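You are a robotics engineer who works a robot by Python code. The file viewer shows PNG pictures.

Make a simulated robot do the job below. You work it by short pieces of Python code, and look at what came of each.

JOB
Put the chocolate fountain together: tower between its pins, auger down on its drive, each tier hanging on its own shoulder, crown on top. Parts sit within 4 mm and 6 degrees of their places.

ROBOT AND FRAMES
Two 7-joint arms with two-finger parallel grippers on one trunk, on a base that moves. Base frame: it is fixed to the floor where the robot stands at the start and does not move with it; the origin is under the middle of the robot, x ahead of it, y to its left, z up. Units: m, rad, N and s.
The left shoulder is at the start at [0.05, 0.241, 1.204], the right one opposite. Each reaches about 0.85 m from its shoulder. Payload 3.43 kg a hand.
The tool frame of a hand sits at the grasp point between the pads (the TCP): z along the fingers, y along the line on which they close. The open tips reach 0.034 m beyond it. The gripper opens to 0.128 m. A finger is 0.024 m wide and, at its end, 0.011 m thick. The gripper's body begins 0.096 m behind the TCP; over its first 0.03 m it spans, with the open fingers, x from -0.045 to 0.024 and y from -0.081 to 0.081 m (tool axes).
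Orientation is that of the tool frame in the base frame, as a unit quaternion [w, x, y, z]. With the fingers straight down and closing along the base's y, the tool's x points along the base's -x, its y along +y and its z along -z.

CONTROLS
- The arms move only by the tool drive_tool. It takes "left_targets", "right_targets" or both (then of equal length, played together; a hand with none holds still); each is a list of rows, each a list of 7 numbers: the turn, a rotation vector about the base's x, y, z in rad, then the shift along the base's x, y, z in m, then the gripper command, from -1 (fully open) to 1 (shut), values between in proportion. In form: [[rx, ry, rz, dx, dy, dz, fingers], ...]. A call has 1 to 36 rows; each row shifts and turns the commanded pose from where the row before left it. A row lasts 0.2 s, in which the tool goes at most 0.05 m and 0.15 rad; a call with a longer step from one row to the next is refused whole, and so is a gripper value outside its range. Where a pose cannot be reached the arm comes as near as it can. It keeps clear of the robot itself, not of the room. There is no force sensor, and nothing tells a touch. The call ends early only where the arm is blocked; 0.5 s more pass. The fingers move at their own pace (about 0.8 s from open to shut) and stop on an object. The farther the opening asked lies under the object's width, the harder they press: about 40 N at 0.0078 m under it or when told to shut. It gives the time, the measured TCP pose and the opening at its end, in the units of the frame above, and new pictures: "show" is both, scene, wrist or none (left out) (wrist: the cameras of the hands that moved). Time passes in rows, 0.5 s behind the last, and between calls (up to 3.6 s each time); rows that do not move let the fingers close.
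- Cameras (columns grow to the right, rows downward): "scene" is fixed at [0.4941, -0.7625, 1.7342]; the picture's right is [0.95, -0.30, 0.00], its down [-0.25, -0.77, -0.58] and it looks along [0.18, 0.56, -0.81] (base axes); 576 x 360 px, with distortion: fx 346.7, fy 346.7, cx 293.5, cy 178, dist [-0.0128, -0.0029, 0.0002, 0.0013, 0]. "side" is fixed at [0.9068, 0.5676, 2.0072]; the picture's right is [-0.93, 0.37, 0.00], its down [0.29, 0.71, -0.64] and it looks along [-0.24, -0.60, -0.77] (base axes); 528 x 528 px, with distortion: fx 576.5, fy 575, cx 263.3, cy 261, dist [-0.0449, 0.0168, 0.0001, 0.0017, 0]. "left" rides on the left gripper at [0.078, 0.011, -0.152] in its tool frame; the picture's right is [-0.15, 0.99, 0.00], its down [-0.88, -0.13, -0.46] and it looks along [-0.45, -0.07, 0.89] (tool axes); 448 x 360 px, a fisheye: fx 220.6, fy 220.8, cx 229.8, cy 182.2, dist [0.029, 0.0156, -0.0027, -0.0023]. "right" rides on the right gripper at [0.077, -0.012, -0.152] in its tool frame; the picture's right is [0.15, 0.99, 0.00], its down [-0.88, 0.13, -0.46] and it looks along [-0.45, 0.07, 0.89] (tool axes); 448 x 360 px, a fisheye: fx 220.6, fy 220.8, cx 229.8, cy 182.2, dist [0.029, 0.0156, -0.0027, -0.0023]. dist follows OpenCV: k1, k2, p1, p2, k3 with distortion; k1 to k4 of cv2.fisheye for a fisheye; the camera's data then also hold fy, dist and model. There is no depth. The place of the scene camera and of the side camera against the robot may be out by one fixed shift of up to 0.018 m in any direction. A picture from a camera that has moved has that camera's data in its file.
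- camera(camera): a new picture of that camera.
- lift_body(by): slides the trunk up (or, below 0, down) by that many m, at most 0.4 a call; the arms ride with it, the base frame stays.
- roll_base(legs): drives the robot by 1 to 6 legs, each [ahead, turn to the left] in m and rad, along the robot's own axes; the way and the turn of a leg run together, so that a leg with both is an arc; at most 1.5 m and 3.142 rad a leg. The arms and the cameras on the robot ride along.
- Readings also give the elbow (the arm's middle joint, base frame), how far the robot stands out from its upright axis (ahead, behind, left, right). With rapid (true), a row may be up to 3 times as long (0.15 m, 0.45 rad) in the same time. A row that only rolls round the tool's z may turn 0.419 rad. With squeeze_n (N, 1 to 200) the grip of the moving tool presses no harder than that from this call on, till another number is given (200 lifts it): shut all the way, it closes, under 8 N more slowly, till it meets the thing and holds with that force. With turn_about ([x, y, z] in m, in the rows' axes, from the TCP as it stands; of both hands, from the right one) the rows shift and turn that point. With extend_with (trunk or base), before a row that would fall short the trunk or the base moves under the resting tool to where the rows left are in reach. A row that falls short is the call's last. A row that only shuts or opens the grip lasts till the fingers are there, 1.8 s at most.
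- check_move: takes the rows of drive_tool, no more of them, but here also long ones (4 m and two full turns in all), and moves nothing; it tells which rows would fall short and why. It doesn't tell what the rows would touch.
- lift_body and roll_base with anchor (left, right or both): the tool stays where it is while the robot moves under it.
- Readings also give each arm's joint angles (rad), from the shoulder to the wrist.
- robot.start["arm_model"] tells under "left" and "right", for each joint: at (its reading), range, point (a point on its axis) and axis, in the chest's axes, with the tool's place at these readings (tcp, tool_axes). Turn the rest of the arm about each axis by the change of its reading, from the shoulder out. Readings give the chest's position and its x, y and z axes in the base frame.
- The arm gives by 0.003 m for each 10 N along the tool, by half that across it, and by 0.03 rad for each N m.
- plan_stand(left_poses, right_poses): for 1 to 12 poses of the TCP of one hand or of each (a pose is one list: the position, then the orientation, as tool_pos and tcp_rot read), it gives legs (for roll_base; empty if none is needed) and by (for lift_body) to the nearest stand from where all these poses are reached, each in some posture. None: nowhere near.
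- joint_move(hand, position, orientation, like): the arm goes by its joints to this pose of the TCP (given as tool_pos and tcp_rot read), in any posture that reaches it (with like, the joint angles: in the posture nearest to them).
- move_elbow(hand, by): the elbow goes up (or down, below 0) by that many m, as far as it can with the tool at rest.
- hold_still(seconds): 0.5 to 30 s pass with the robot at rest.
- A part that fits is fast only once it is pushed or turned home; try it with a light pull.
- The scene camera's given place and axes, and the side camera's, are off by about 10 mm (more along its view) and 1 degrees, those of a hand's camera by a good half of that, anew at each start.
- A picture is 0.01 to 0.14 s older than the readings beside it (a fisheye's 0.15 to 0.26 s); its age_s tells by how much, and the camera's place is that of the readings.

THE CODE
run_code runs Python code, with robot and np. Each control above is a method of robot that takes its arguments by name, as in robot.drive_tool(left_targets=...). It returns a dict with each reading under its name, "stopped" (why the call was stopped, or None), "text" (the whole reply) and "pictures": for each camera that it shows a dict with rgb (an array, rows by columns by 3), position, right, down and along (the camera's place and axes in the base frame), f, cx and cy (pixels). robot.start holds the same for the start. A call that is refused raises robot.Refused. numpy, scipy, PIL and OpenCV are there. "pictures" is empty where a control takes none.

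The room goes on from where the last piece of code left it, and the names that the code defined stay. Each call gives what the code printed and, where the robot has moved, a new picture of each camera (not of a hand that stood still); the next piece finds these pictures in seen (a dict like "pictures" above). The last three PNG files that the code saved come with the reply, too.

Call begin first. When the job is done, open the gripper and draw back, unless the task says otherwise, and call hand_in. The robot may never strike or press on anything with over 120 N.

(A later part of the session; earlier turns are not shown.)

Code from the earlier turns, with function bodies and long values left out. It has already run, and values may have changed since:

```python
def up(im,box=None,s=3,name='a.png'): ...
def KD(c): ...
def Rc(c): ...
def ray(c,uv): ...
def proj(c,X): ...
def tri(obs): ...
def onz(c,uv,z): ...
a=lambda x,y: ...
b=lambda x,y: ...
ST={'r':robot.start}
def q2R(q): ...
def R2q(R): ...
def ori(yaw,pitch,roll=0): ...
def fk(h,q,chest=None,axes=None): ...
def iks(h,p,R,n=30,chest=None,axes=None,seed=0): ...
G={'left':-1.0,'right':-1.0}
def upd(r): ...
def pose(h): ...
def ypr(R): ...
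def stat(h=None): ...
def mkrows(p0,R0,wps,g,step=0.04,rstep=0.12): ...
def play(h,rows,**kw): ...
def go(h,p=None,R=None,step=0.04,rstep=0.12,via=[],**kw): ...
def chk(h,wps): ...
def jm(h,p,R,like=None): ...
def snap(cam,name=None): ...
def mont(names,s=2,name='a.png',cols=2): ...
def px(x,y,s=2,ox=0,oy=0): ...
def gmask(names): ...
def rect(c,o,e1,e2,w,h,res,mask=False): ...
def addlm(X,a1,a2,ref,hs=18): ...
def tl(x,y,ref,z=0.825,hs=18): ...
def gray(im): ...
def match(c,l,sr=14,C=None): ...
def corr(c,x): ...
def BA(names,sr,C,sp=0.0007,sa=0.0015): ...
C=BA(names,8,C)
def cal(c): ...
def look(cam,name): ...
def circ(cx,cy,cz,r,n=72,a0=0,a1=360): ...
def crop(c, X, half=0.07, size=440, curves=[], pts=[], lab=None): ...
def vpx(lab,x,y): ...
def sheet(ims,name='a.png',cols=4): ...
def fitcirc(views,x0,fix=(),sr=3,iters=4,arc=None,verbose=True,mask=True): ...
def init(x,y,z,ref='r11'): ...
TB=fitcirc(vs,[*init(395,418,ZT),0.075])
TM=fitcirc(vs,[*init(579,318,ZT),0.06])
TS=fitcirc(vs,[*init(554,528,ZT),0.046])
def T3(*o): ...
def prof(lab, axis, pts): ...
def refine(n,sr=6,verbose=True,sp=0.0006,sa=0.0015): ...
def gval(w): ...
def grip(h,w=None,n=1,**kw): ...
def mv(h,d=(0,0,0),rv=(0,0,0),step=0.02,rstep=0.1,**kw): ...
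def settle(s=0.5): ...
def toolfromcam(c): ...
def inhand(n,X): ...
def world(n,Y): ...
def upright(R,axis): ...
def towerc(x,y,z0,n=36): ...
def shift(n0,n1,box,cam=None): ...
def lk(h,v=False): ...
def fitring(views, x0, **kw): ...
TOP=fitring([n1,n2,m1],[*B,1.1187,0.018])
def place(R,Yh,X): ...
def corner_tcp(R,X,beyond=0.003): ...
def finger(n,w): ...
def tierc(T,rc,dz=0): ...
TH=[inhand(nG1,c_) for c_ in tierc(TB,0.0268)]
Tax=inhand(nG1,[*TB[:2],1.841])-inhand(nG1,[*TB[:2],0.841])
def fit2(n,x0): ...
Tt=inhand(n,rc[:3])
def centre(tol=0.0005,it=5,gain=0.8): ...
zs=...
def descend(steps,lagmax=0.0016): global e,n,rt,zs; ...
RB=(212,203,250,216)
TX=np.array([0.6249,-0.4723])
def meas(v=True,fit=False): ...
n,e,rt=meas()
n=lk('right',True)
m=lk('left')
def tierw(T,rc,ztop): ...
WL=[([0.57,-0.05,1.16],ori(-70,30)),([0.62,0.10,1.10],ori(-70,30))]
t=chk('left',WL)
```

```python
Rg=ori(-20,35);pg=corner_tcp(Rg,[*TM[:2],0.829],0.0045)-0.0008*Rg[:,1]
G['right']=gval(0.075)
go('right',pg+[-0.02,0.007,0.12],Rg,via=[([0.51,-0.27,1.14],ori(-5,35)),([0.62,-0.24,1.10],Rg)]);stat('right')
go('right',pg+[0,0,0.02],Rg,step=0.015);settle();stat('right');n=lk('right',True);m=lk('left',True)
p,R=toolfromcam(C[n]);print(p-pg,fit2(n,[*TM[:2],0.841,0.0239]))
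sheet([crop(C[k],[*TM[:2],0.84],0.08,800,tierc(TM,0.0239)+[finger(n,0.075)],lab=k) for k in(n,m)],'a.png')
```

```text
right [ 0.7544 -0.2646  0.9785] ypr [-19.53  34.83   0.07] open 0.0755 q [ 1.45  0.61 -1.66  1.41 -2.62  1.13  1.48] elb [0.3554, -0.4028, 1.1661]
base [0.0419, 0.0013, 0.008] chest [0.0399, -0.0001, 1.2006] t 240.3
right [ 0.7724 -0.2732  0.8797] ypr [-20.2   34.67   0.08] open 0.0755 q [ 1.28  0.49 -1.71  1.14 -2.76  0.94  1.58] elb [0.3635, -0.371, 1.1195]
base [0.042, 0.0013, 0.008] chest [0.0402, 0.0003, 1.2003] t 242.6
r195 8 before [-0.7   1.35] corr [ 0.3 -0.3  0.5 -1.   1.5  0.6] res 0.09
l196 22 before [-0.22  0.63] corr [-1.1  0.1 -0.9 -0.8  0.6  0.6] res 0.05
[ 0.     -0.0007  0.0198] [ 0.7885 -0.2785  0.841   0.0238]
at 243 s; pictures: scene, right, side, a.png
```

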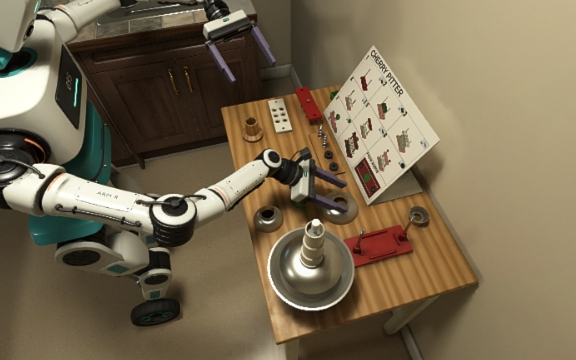

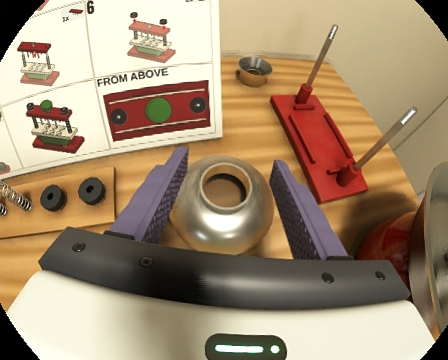

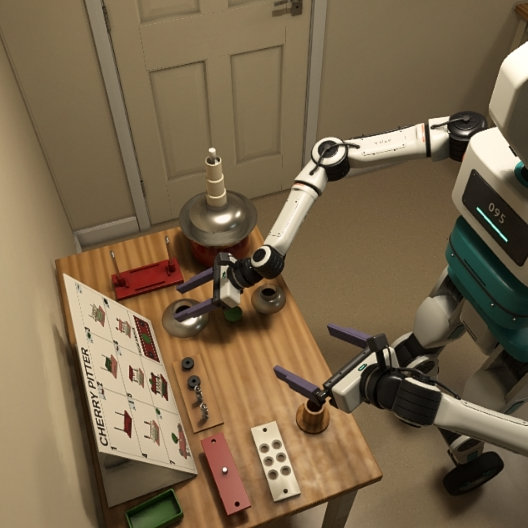

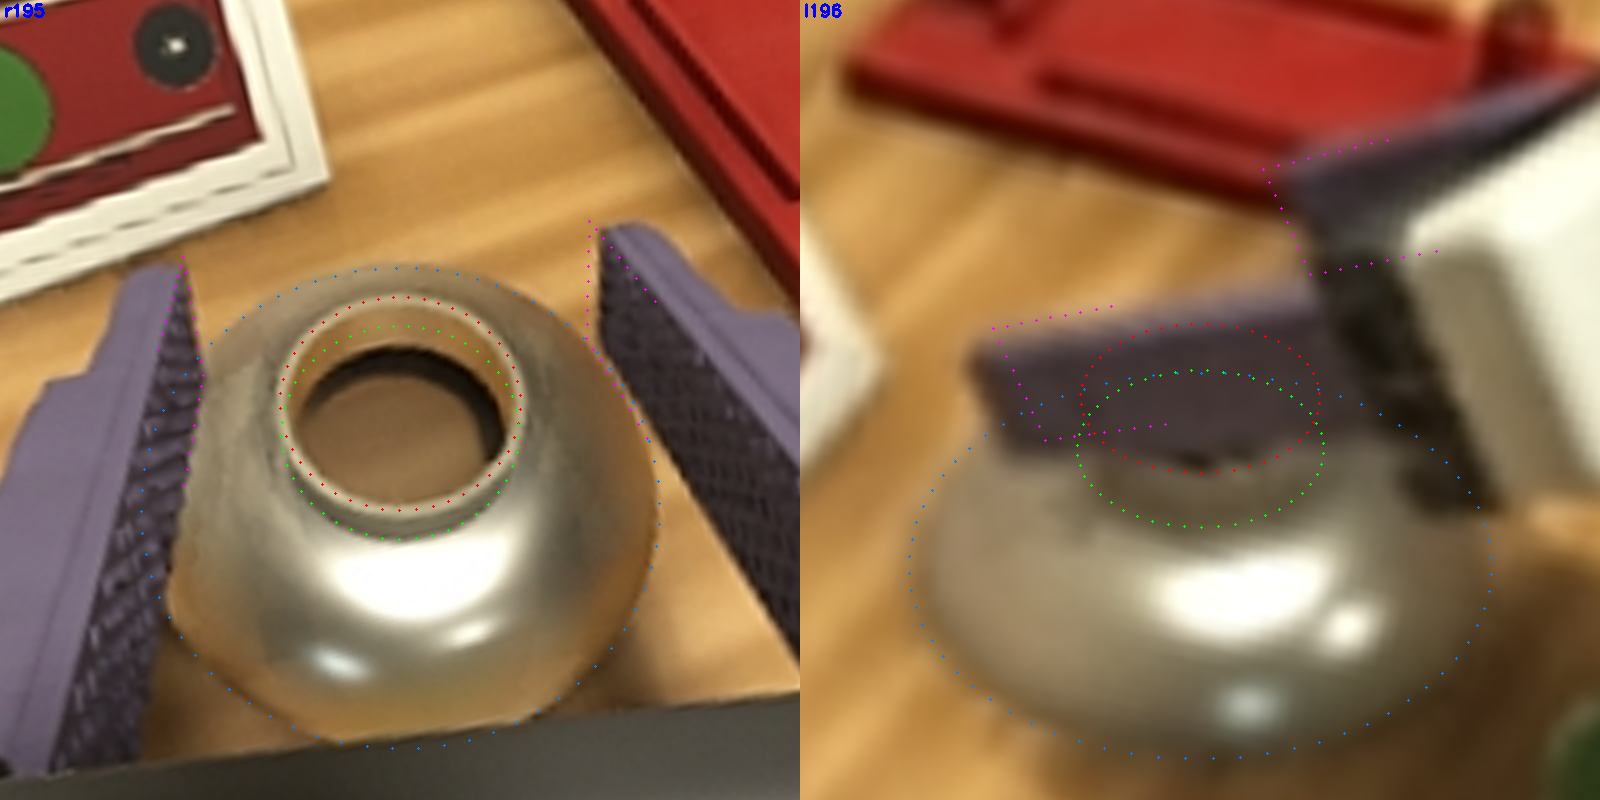

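```python
TWANT=np.array([-0.004,0.0008,0.0229])
def approach(T,rc):
    for i in range(3):
        n=lk('right');c_=fit2(n,[*T[:2],0.841,rc]);p,R=toolfromcam(C[n]);d=c_[:3]-(p+R@TWANT);print(n,c_,'d',d)
        if np.linalg.norm(d)<0.001: break
        mv('right',d,step=0.006);settle()
    return n,c_
nG0,c_=approach(TM,0.0239)
grip('right',None,squeeze_n=25);settle();stat('right');nG1=lk('right');c_=fit2(nG1,c_);print(c_,inhand(nG1,c_[:3]))
mv('right',(-0.008,0,0.05),step=0.008);settle();stat('right');n=lk('right',True);m=lk('left')
TH=[inhand(nG1,q) for q in tierc([*c_[:2],0,TM[3]],0.0239)]
Tt=inhand(nG1,c_[:3]);Tax=inhand(nG1,c_[:3]+[0,0,1])-Tt
sheet([crop(C[k],world(n,Tt),0.08,800,[world(n,t) for t in TH],lab=k) for k in(n,m)],'a.png')
```

```text
r197 [ 0.7884 -0.2786  0.841   0.0238] d [-0.0006  0.001  -0.0209]
r198 [ 0.7884 -0.2785  0.841   0.0238] d [-0.0004 -0.0003 -0.0007]
right [ 0.7729 -0.2725  0.8577] ypr [-20.2   34.67   0.08] open 0.0491 q [ 1.25  0.46 -1.71  1.09 -2.79  0.91  1.61] elb [0.3603, -0.3609, 1.1065]
base [0.042, 0.0013, 0.008] chest [0.0402, 0.0003, 1.2003] t 246.3
[ 0.7889 -0.2779  0.841   0.0237] [-0.0046  0.0005  0.0231]
right [ 0.765  -0.2727  0.9071] ypr [-20.14  34.84   0.  ] open 0.0491 q [ 1.32  0.54 -1.68  1.25 -2.74  1.01  1.55] elb [0.3568, -0.384, 1.1292]
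base [0.042, 0.0013, 0.008] chest [0.0403, 0.0002, 1.2003] t 248.7
r200 9 before [ 0.21 -0.82] corr [ 1.1  1.1  0.  -0.2 -0.8 -0. ] res 0.03
at 249 s; pictures: scene, right, side, a.png
```

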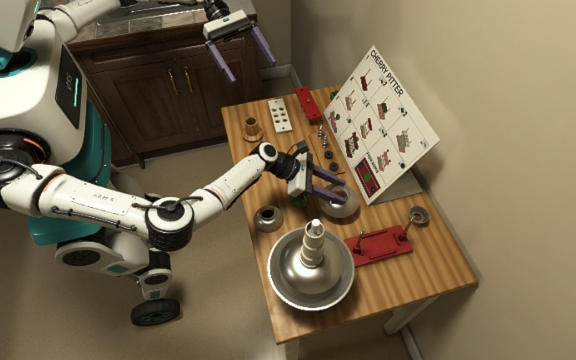

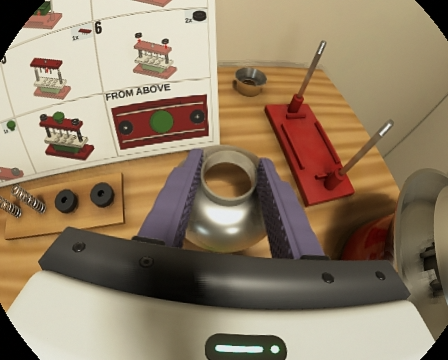

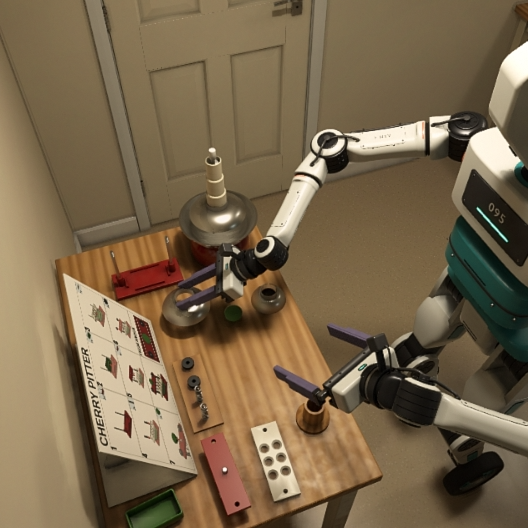

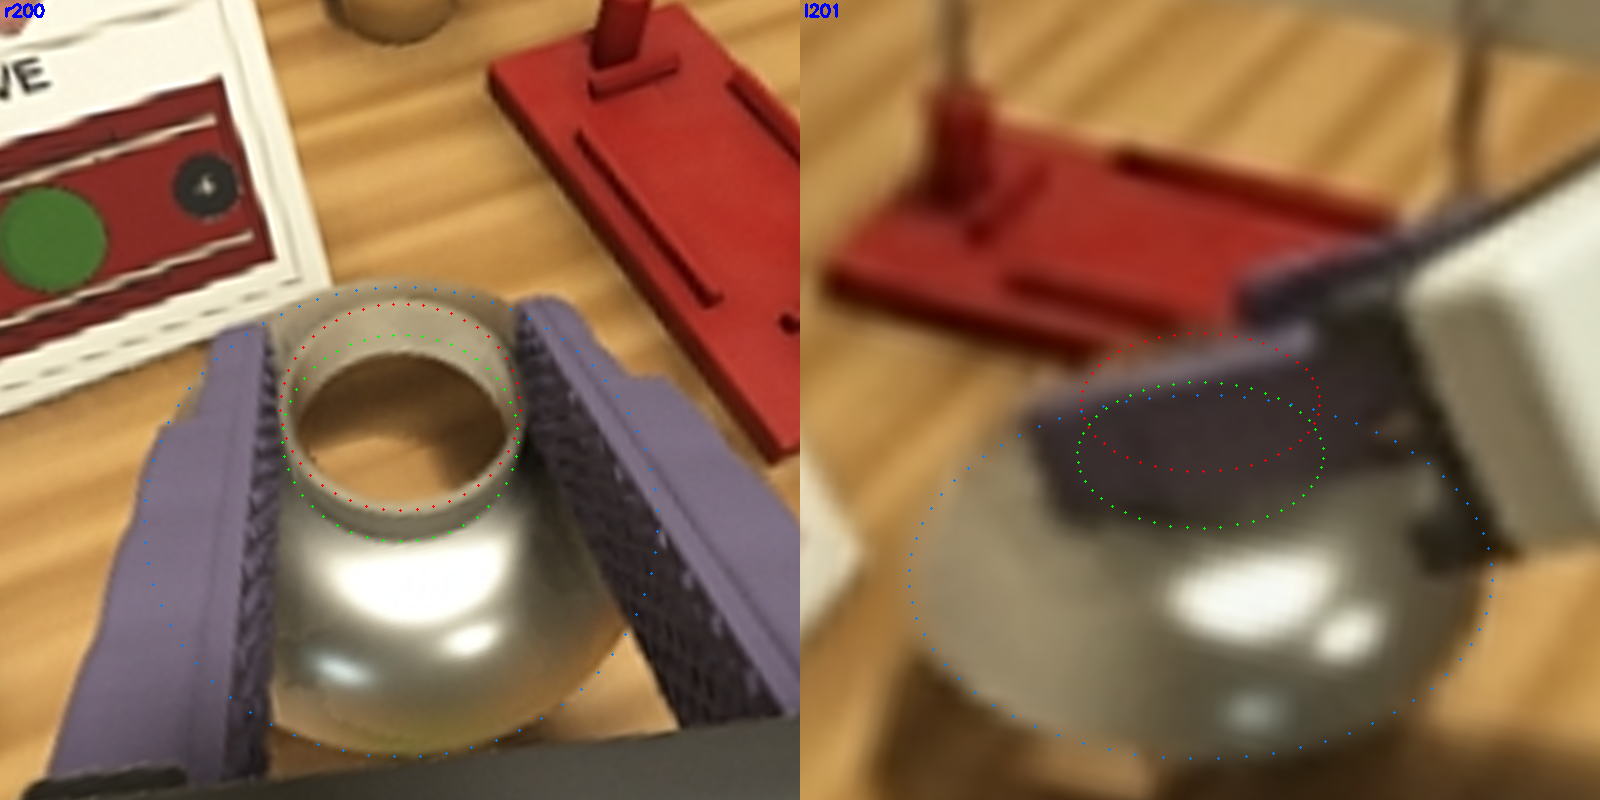

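```python
Rp=upright(ori(0,35),Tax);print(Tt,ypr(Rp))
W=[(place(Rg,Tt,[0.75,-0.26,1.05]),Rg),(place(Rg,Tt,[0.70,-0.27,1.215]),Rg),(place(Rp,Tt,[*TX,1.215]),Rp)]
t=chk('right',W+[(place(Rp,Tt,[*TX,1.03]),Rp)]);print(t)
WL=[([0.58,-0.05,1.14],ori(-72,30)),([0.595,-0.245,1.08],ori(-80,22))]
t2=chk('left',WL);print(t2)
if t.startswith('every'):
    go('right',*W[2],via=W[:2],step=0.03);settle();stat('right')
    if t2.startswith('every'): go('left',*WL[-1],via=WL[:-1]);settle();stat('left')
    n,e,rt=meas();mv('right',np.r_[TX-e[:2],0]);mv('right',(0,0,1.145-e[2]),step=0.01);settle()
    n,e,rt=meas();m=lk('left')
    sheet([crop(C[n],[*TX,1.13],0.05,800,[circ(*rt),circ(*e,0.0239)],lab=n),crop(C[m],[*TX,1.11],0.09,800,[circ(*TOP)]+[world(n,t) for t in TH],lab=m)],'a.png')
```

```text
[-0.0046  0.0005  0.0231] [ 0.   34.71 -0.07]
every row is in reach
left hand would fall short: row 2 (row 2: the arm would meet the other arm; short by 0.081 m and 0.07 rad; the last pose is in reach with the trunk moved by -0.05 m; with extend_with the robot looks for a place from which the rows are in reach)
right [ 0.6074 -0.473   1.2332] ypr [-0.3  34.82 -0.16] open 0.0491 q [ 1.8   1.4  -1.29  1.71 -1.77  1.15  0.34] elb [0.1598, -0.5415, 1.2224]
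base [0.042, 0.0013, 0.008] chest [0.0403, 0.0002, 1.2] t 253.6
r202 collar [ 0.6246 -0.4746  1.2155] diff mm [-0.3 -2.3] tilt [ 0.12 -0.13] open 0.0491
r203 collar [ 0.6263 -0.4702  1.145 ] diff mm [1.4 2.1] tilt [ 0.13 -0.18] open 0.0491
at 257 s; pictures: scene, right, side, a.png
```

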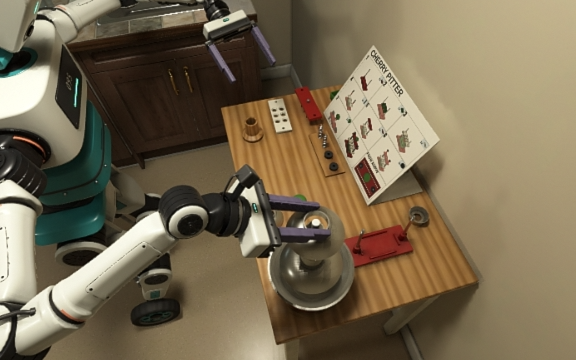

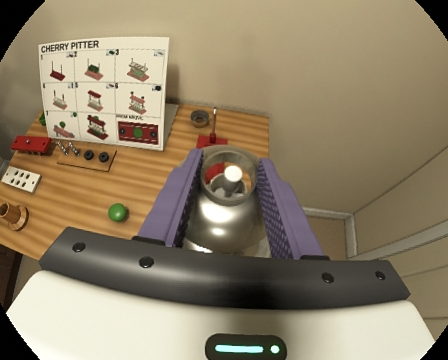

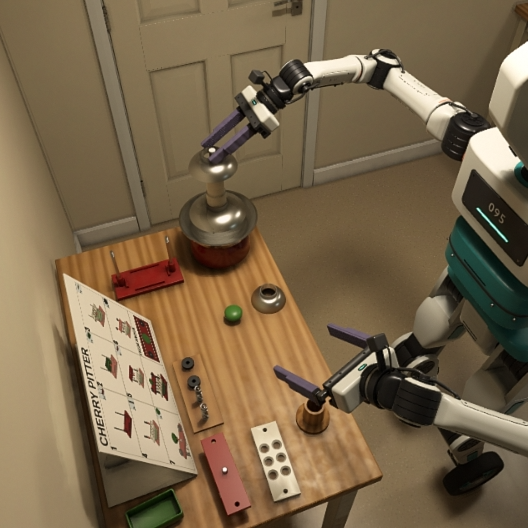

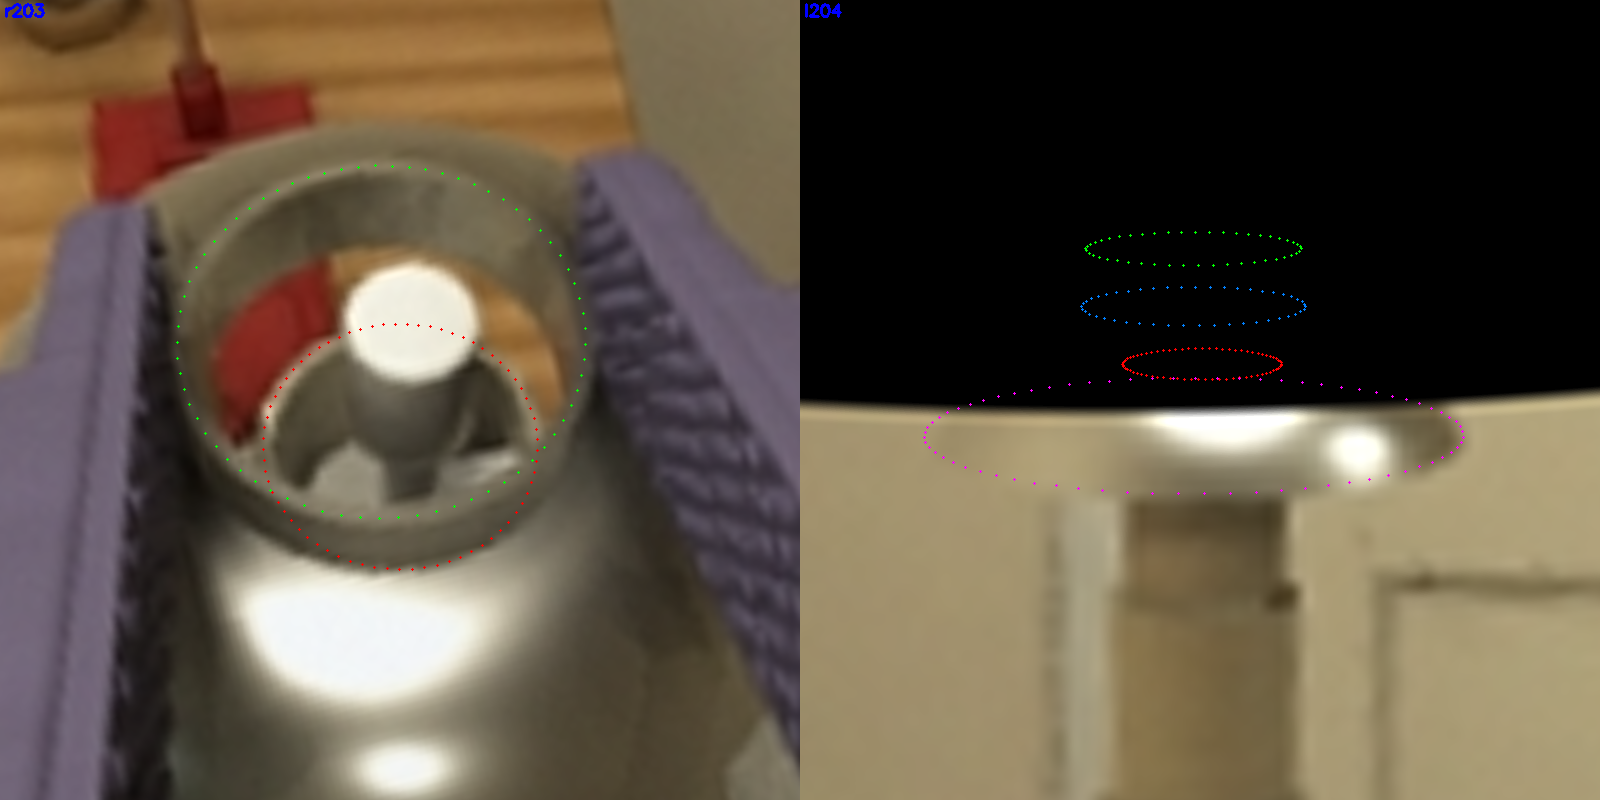

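```python
t2=chk('left',WL);print(t2)
if t2.startswith('every'): go('left',*WL[-1],via=WL[:-1]);settle();stat('left')
n,e,rt=centre(tol=0.0008);mv('right',(0,0,1.1185-e[2]),step=0.005);settle()
n,e,rt=meas(fit=True);rc=fit2(n,[*e,0.0239]);print(rt,rc,inhand(n,rc[:3]),Tt);m=lk('left')
sheet([crop(C[n],[*TX,1.1185],0.04,800,[circ(*rt),circ(*rc)],lab=n),crop(C[m],[*TX,1.09],0.09,800,[circ(*TOP)]+[world(n,t) for t in TH],lab=m)],'a.png')
```

```text
every row is in reach
left [ 0.5956 -0.246   1.0801] ypr [-79.64  21.83   0.05] open 0.1283 q [ 1.4   0.   -1.4   1.09 -1.2   0.55 -0.65] elb [0.395, 0.2225, 1.1531]
base [0.042, 0.0013, 0.008] chest [0.0403, 0.0002, 1.2007] t 260.1
r205 collar [ 0.6263 -0.4704  1.145 ] diff mm [1.4 1.9] tilt [ 0.1  -0.18] open 0.0491
r206 collar [ 0.6251 -0.4721  1.1446] diff mm [0.2 0.2] tilt [ 0.11 -0.18] open 0.0491
r207 collar [ 0.6242 -0.4728  1.1196] diff mm [-0.6 -0.3] tilt [ 0.12 -0.15] open 0.0491
[ 0.6249 -0.4724  1.1185  0.0179] [ 0.6244 -0.4731  1.1196  0.0239] [-0.0045  0.0009  0.0232] [-0.0046  0.0005  0.0231]
at 263 s; pictures: scene, right, left, side, a.png
```

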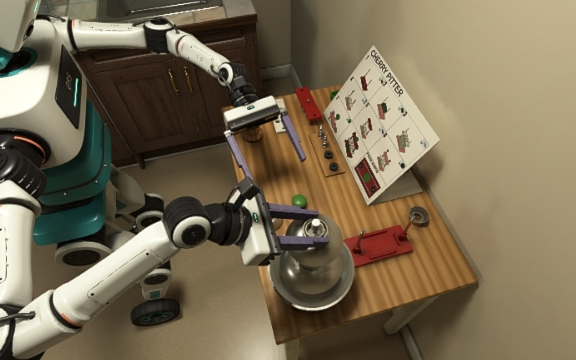

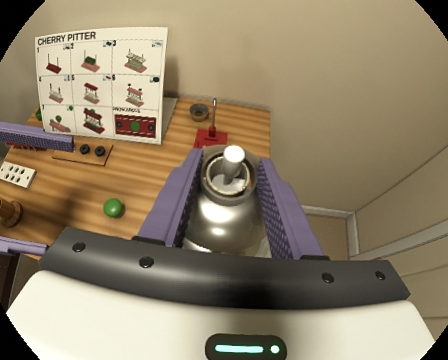

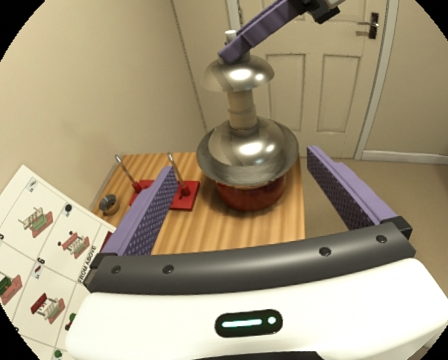

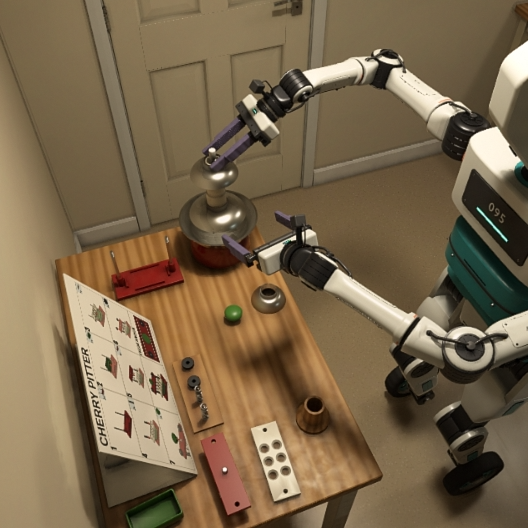

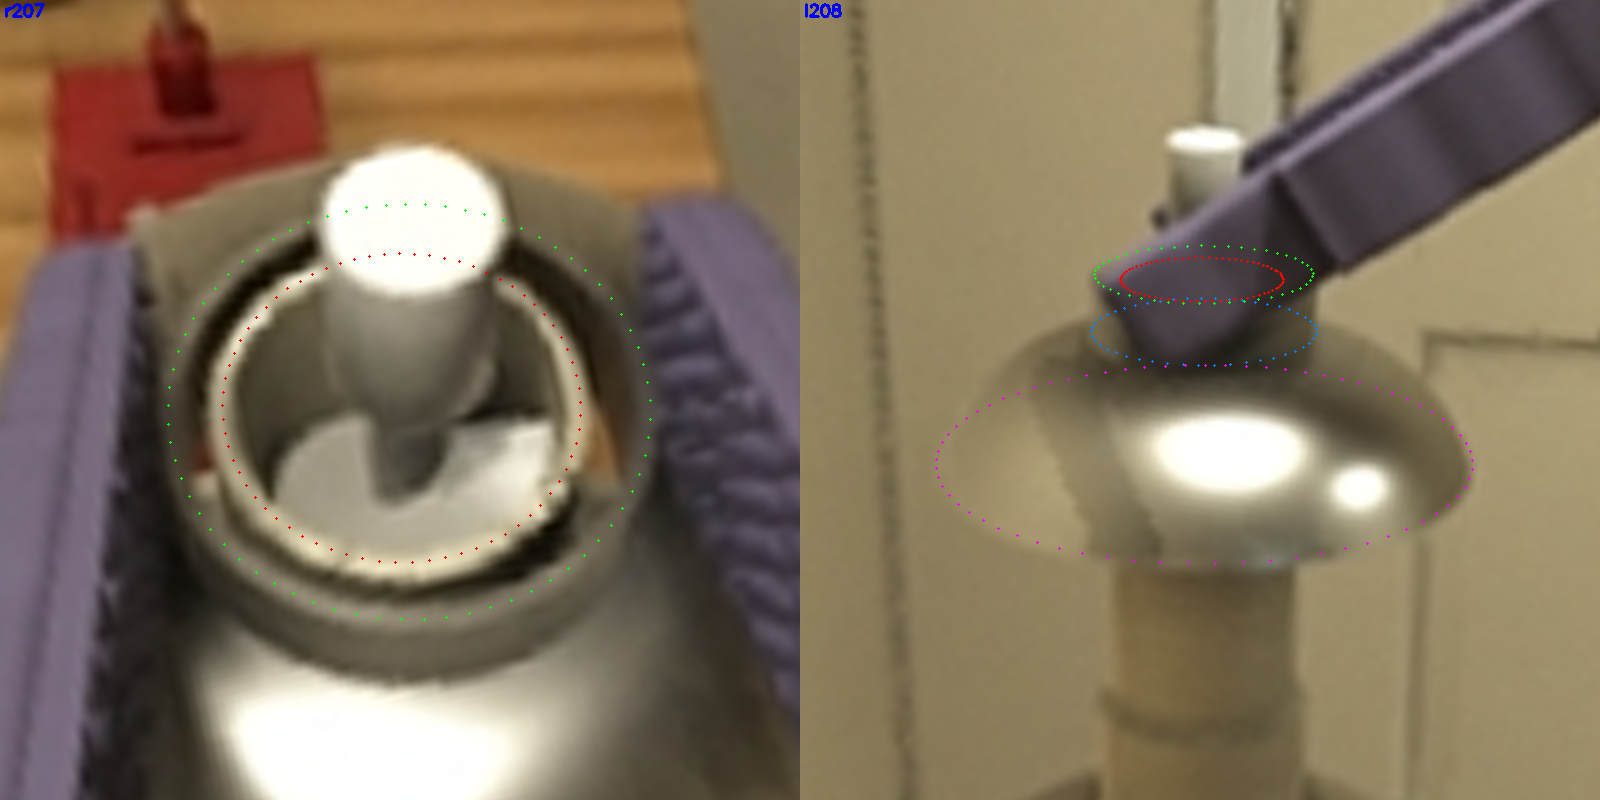

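```python
Tt=inhand(n,rc[:3]);RB=(214,201,248,214)
mv('right',(0.0005,0.0005,1.090-e[2]),step=0.005);settle();n,e,rt=centre();zs=e[2]
descend([0.003,0.003,0.003,0.004,0.008,0.008,0.008,0.008,0.006,0.002,0.002,0.002,0.002,0.002])
m=lk('left')
sheet([crop(C[n],e,0.05,800,[circ(*e,0.0239)],lab=n),crop(C[m],[*TX,1.03],0.10,800,[world(n,t) for t in TH]+towerc(*TX,0.8927)[:2],lab=m)],'a.png')
```

```text
r209 collar [ 0.6244 -0.4715  1.0893] diff mm [-0.5  0.8] tilt [ 0.11 -0.13] open 0.0491
r210 collar [ 0.6256 -0.4732  1.0904] diff mm [ 0.7 -0.9] tilt [ 0.13 -0.14] open 0.0491
r211 collar [ 0.6246 -0.4725  1.0896] diff mm [-0.3 -0.2] tilt [ 0.11 -0.14] open 0.0491
r212 collar [ 0.6241 -0.4715  1.0873] diff mm [-0.8  0.8] tilt [ 0.12 -0.16] open 0.0491
   cmd z 1.0866 [-0.06  0.03  1.  ]
r213 collar [ 0.6259 -0.4719  1.0844] diff mm [1.  0.4] tilt [ 0.16 -0.09] open 0.0491
   cmd z 1.0836 [-0.08  0.04  1.  ]
r214 collar [ 0.6251 -0.472   1.0809] diff mm [0.2 0.3] tilt [ 0.16 -0.13] open 0.0491
   cmd z 1.0806 [-0.02  0.04  1.  ]
r215 collar [ 0.6253 -0.4723  1.0768] diff mm [0.4 0. ] tilt [ 0.12 -0.15] open 0.0491
   cmd z 1.0766 [ 0.26 -0.05  1.  ]
r216 collar [ 0.6249 -0.4722  1.0684] diff mm [0.  0.1] tilt [ 0.12 -0.16] open 0.0491
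   cmd z 1.0686 [-0.04  0.02  1.  ]
r217 collar [ 0.6249 -0.4724  1.0604] diff mm [ 0.  -0.1] tilt [ 0.14 -0.17] open 0.0491
   cmd z 1.0606 [ 0.47 -0.12  1.  ]
r218 collar [ 0.624  -0.4724  1.0523] diff mm [-0.9 -0.1] tilt [ 0.11 -0.17] open 0.0491
   cmd z 1.0526 [ 0.37 -0.08  1.  ]
r219 collar [ 0.6252 -0.4731  1.044 ] diff mm [ 0.3 -0.8] tilt [ 0.14 -0.2 ] open 0.0491
   cmd z 1.0446 [0.02 0.01 1.  ]
r220 collar [ 0.6254 -0.472   1.0386] diff mm [0.5 0.3] tilt [ 0.09 -0.18] open 0.0491
   cmd z 1.0386 [-0.03  0.02  1.  ]
r221 collar [ 0.6254 -0.4721  1.0367] diff mm [0.5 0.2] tilt [ 0.14 -0.15] open 0.0491
   cmd z 1.0366 [ 0.16 -0.03  1.  ]
r222 collar [ 0.6248 -0.4724  1.0359] diff mm [-0.1 -0.1] tilt [-0.   -0.08] open 0.0491
   cmd z 1.0346 [-0.45  0.16  0.99]
r223 collar [ 0.6248 -0.4724  1.036 ] diff mm [-0.1 -0.1] tilt [-0.23 -0.08] open 0.0491
   cmd z 1.0326 [ 0.32 -0.08  1.  ]
lag/shift
at 282 s; pictures: scene, right, side, a.png
```

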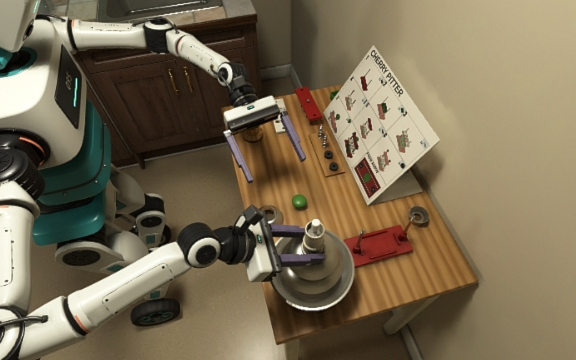

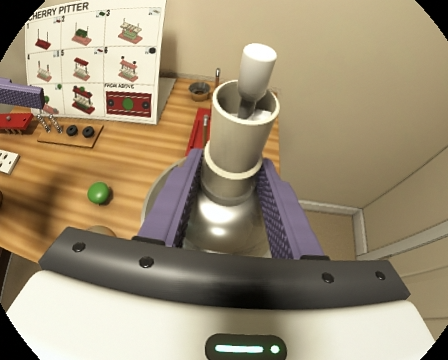

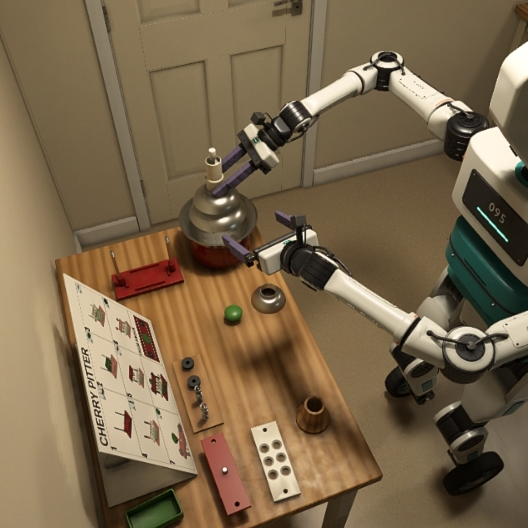

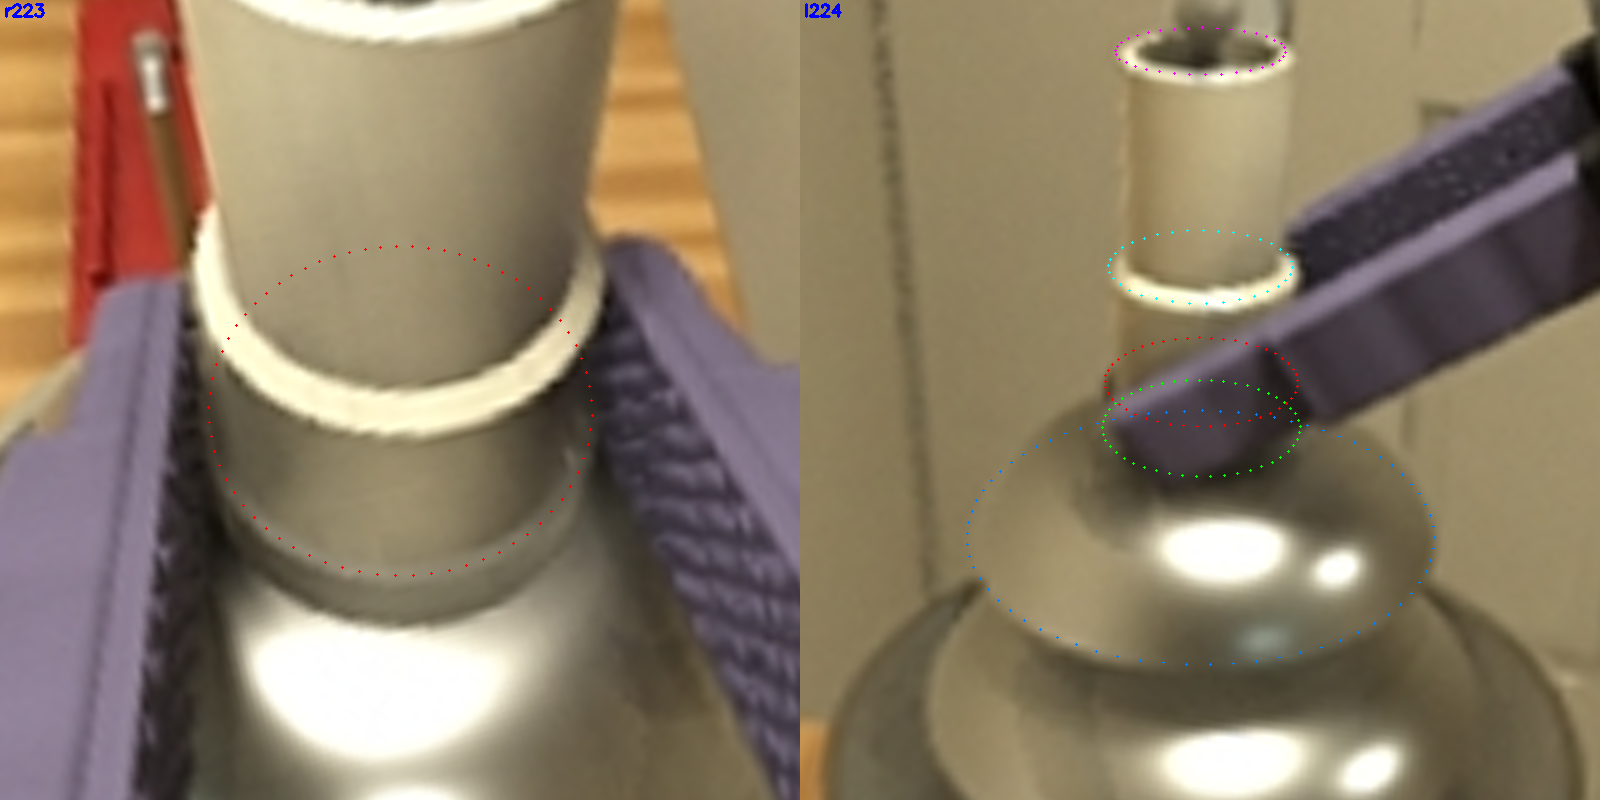

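```python
mv('right',(0,0,0.002));grip('right',0.062);grip('right',0.08);settle()
mv('right',(-0.08,0,0.05),step=0.015);mv('right',(-0.02,0,0.03));settle();stat('right');n=lk('right',True);m=lk('left')
sheet([crop(C[k],[*TX,1.03],0.15,800,tierw(TB,0.0269,0.985)[2:]+tierw(TM,0.0239,1.036)+[circ(*TOP)],lab=k) for k in(n,m)],'a.png')
WLo=[([0.57,-0.05,1.16],ori(-70,30)),([0.62,0.06,1.08],ori(-80,30))]
t=chk('left',WLo);print(t)
if t.startswith('every'): go('left',*WLo[-1],via=WLo[:-1]);settle();stat('left')
for yaw,pit in [(0,35),(0,45),(-15,35),(-15,45),(-30,35),(-30,45),(15,45)]:
    R=ori(yaw,pit);R2=ori(0,pit);pg=corner_tcp(R,[*TS[:2],0.829],0.0045)
    W=[([0.52,-0.27,1.12],R),(pg+[0,0,0.12],R),(pg,R),(pg+[0,0,0.1],R),([0.56,-0.27,1.23],R2),([0.6,-0.473,1.23],R2),([0.6,-0.473,1.09],R2)]
    print(yaw,pit,pg,chk('right',W))
```

```text
right [ 0.5082 -0.4705  1.1306] ypr [-0.05 34.56 -0.15] open 0.0802 q [ 1.57  1.84 -1.36  2.15 -1.8   0.84  0.43] elb [0.0268, -0.544, 1.2078]
base [0.042, 0.0013, 0.008] chest [0.0401, -0.0004, 1.2041] t 287.5
r225 31 before [ 0.19 -0.05] corr [ 0.3  0.7 -0.9  1.3  0.5 -1.1] res 0.04
every row is in reach
left [0.6233 0.0613 1.0792] ypr [-80.38  30.     0.03] open 0.1283 q [ 1.38  0.69 -1.28  1.36 -0.95  0.98 -0.97] elb [0.336, 0.4209, 1.1625]
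base [0.042, 0.0013, 0.008] chest [0.0401, -0.0004, 1.2041] t 290.5
0 35 [ 0.5525 -0.2537  0.8583] right hand would fall short: row 3, 4 (row 3: joint 5 at its end (1 is at the shoulder); short by 0.102 m and 0.017 rad; another posture of the arm reaches the last pose; with extend_with the robot looks for a place from which the rows are in reach)
0 45 [ 0.558  -0.2537  0.8615] every row is in reach
-15 35 [ 0.5531 -0.2494  0.8583] right hand would fall short: row 3 (row 3: joint 3, 5 at its end (1 is at the shoulder); short by 0.011 m and 0.017 rad; another posture of the arm reaches the last pose; with extend_with the robot looks for a place from which the rows are in reach)
-15 45 [ 0.5583 -0.2508  0.8615] every row is in reach
-30 35 [ 0.5548 -0.2454  0.8583] every row is in reach
-30 45 [ 0.5594 -0.2481  0.8615] every row is in reach
15 45 [ 0.5583 -0.2565  0.8615] every row is in reach
at 290 s; pictures: scene, right, left, side, a.png
```

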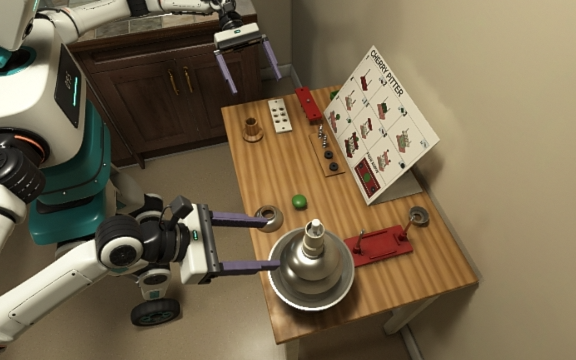

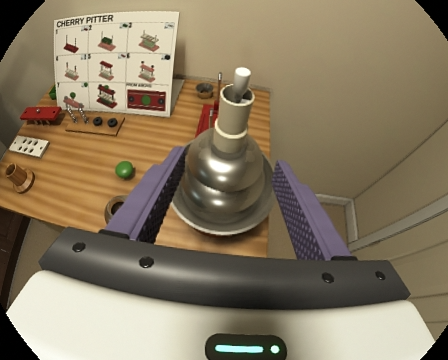

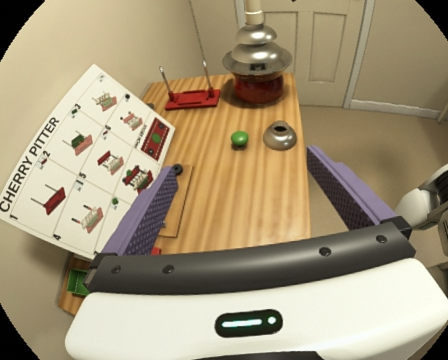

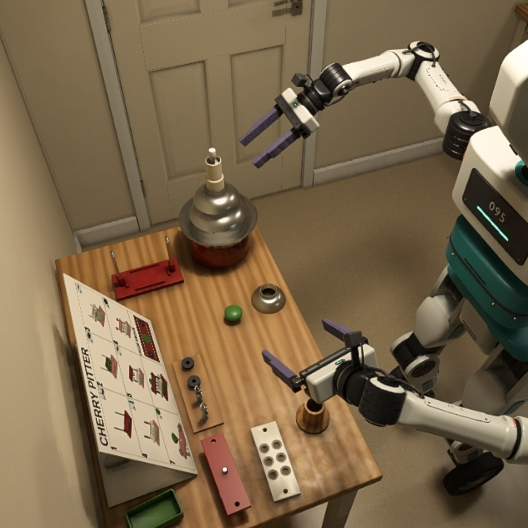

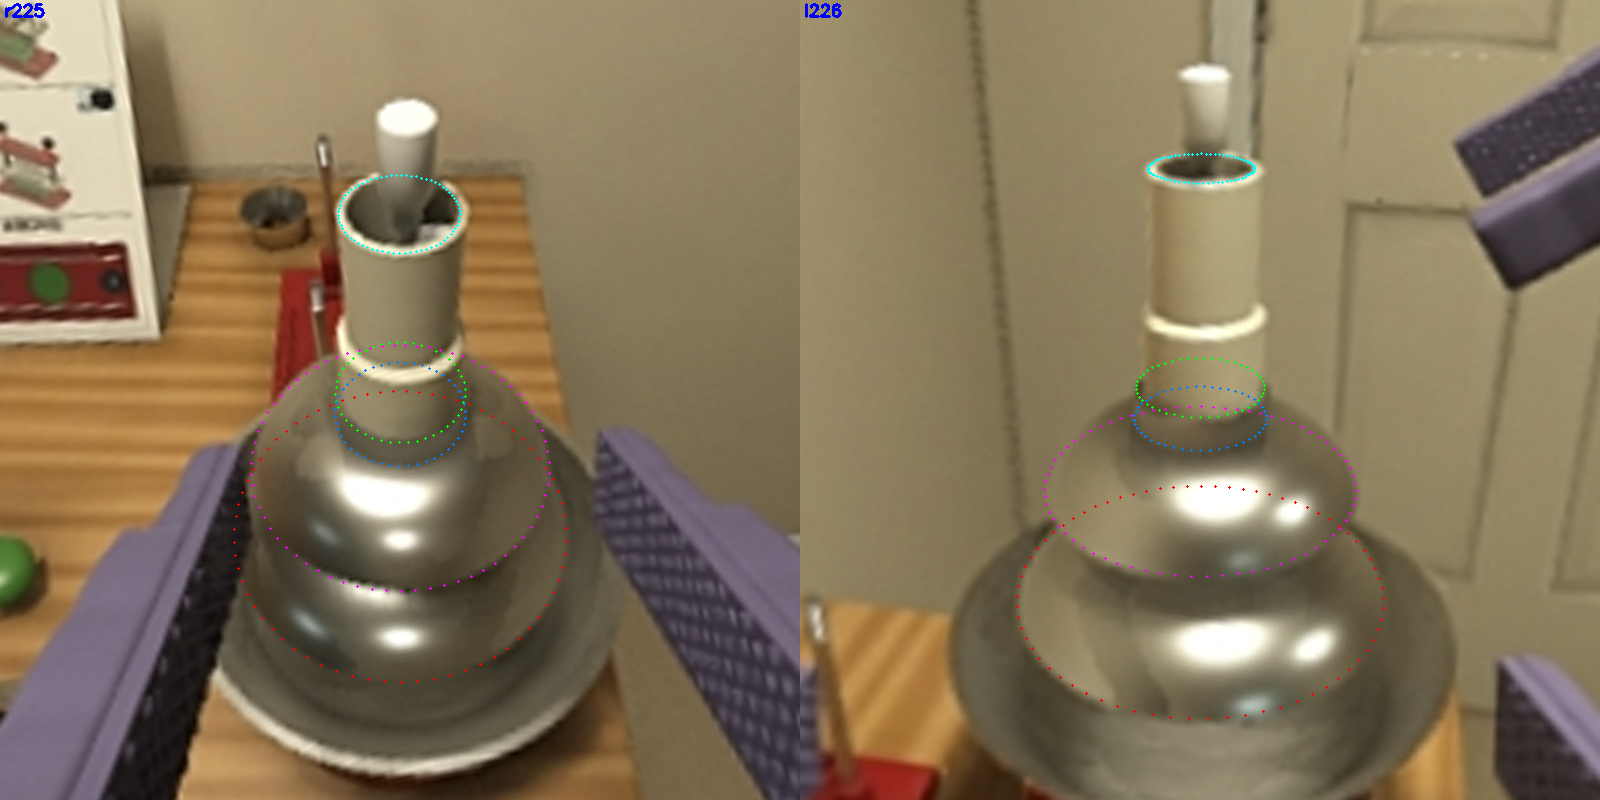

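```python
Rg=ori(0,47);TWANT=np.array([-0.012,0.0008,0.034])+Rg.T@np.array([-0.0045,0,0.012]);print(TWANT)
pg=np.array([*TS[:2],0.841])-Rg@TWANT
G['right']=gval(0.07)
go('right',pg+[0,0,0.12],Rg,via=[([0.51,-0.27,1.13],Rg)]);stat('right')
go('right',pg+[0,0,0.02],Rg,step=0.015);settle();stat('right');n=lk('right',True);m=lk('left',True)
p,R=toolfromcam(C[n]);print(p-pg,fit2(n,[*TS[:2],0.841,0.0209]))
sheet([crop(C[k],[*TS[:2],0.84],0.07,800,tierc(TS,0.0209)+[finger(n,0.07)],lab=k) for k in(n,m)],'a.png')
```

```text
[-0.0071  0.0008  0.0222]
right [ 0.5593 -0.2536  0.9835] ypr [-0.36 47.08 -0.02] open 0.0703 q [ 1.34  1.11 -1.48  2.2  -2.42  1.23  1.23] elb [0.2447, -0.5071, 1.1676]
base [0.042, 0.0013, 0.008] chest [0.0401, 0.0002, 1.2013] t 292.9
right [ 0.5602 -0.2536  0.8811] ypr [ 0.19 47.08 -0.17] open 0.0703 q [ 1.1   1.06 -1.55  2.08 -2.71  1.07  1.34] elb [0.2418, -0.5019, 1.1264]
base [0.042, 0.0013, 0.008] chest [0.0403, 0.0002, 1.2013] t 295.1
r227 8 before [-0.48  0.15] corr [ 0.3  0.4  1.  -1.5  0.3  0.1] res 0.1
l228 23 before [-0.67  0.37] corr [-1.1 -0.8 -0.2 -1.4  0.3  0. ] res 0.05
[ 0.0008 -0.0004  0.0181] [ 0.5682 -0.2534  0.841   0.0208]
at 295 s; pictures: scene, right, side, a.png
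```

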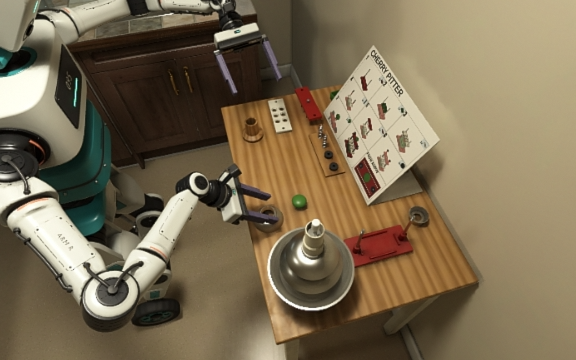

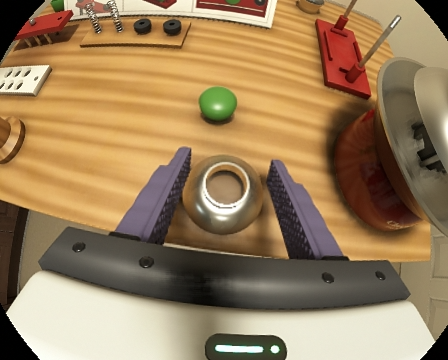

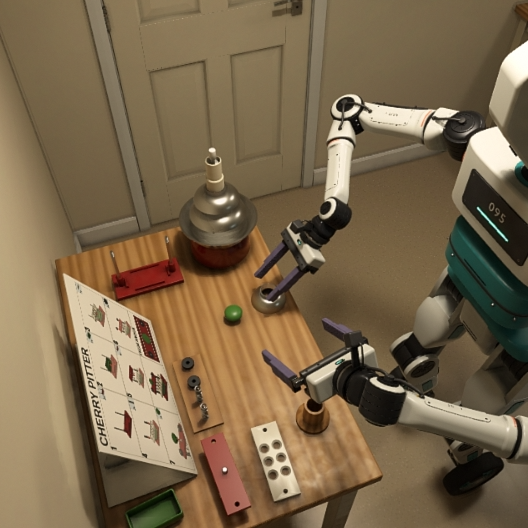

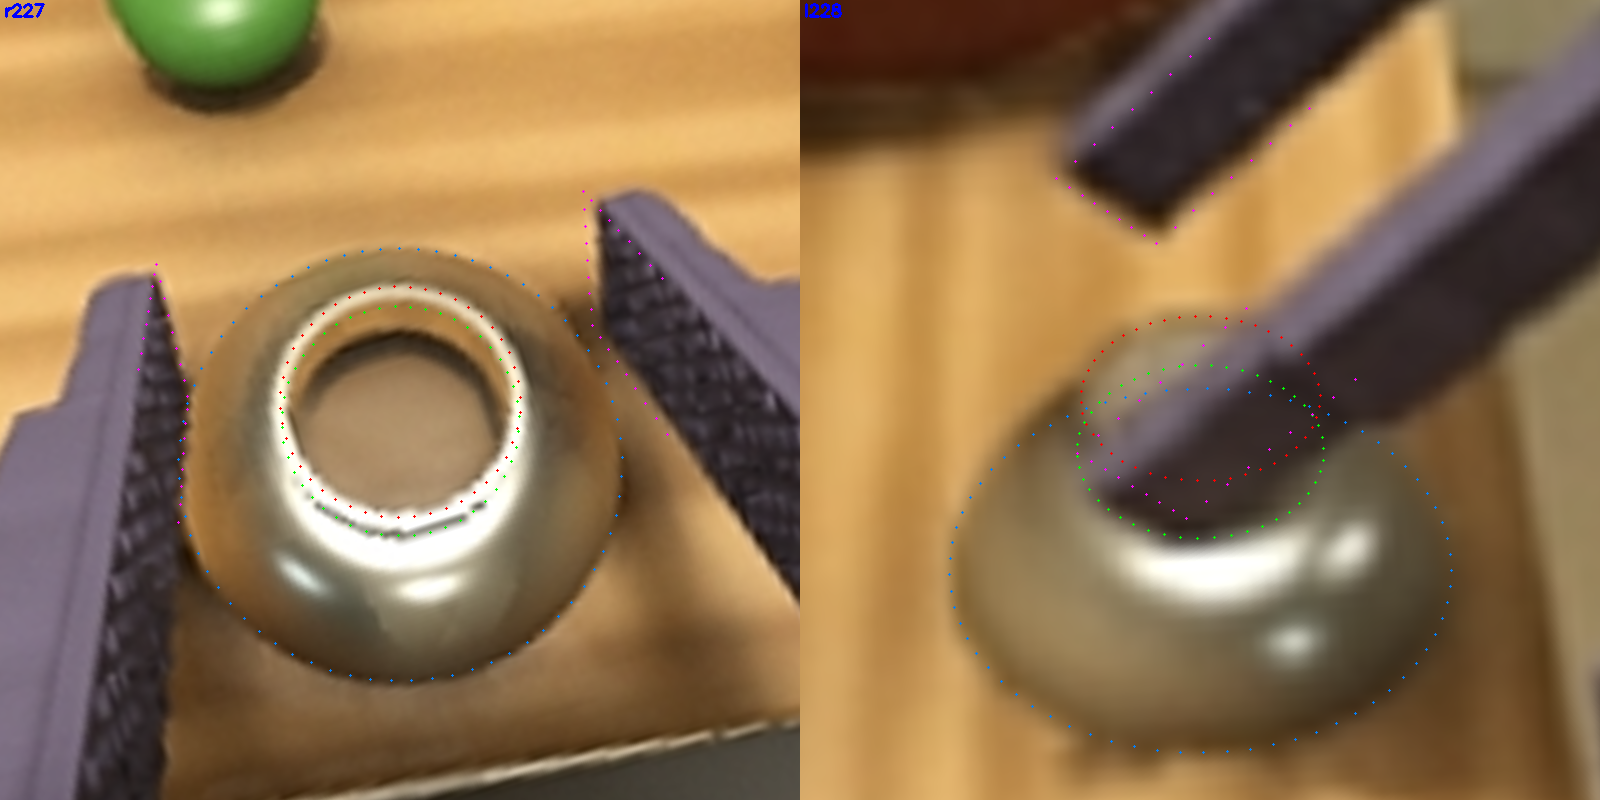

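```python
nG0,c_=approach(TS,0.0209)
grip('right',None,squeeze_n=25);settle();stat('right');nG1=lk('right');c_=fit2(nG1,c_);print(c_,inhand(nG1,c_[:3]))
mv('right',(0,0,0.05),step=0.008);settle();stat('right');n=lk('right',True);m=lk('left')
TH=[inhand(nG1,q) for q in tierc([*c_[:2],0,TS[3]],0.0209)]
Tt=inhand(nG1,c_[:3]);Tax=inhand(nG1,c_[:3]+[0,0,1])-Tt
sheet([crop(C[k],world(n,Tt),0.07,800,[world(n,t) for t in TH],lab=k) for k in(n,m)],'a.png')
```

```text
r229 [ 0.5682 -0.2534  0.841   0.021 ] d [-0.0015  0.0005 -0.0181]
r230 [ 0.5703 -0.2537  0.841   0.0208] d [ 0.0013 -0.0011 -0.0004]
r231 [ 0.5704 -0.2543  0.841   0.0208] d [-0.0006 -0.0006  0.0003]
right [ 0.5602 -0.2534  0.8625] ypr [ 0.04 47.08 -0.11] open 0.043 q [ 1.09  1.04 -1.59  2.05 -2.76  1.04  1.38] elb [0.2467, -0.4965, 1.1256]
base [0.042, 0.0013, 0.008] chest [0.0403, 0.0002, 1.2016] t 300.2
[ 0.5701 -0.2536  0.841   0.0208] [-0.0075  0.0005  0.0212]
right [ 0.5597 -0.2538  0.9115] ypr [ 0.08 47.18 -0.21] open 0.043 q [ 1.17  1.08 -1.53  2.13 -2.62  1.12  1.31] elb [0.2421, -0.5057, 1.1375]
base [0.042, 0.0013, 0.008] chest [0.0404, 0.0001, 1.2016] t 302.6
r233 12 before [-0.41 -0.52] corr [ 0.4 -0.9  0.3 -0.4 -0.5 -0.5] res 0.13
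at 303 s; pictures: scene, right, side, a.png
```

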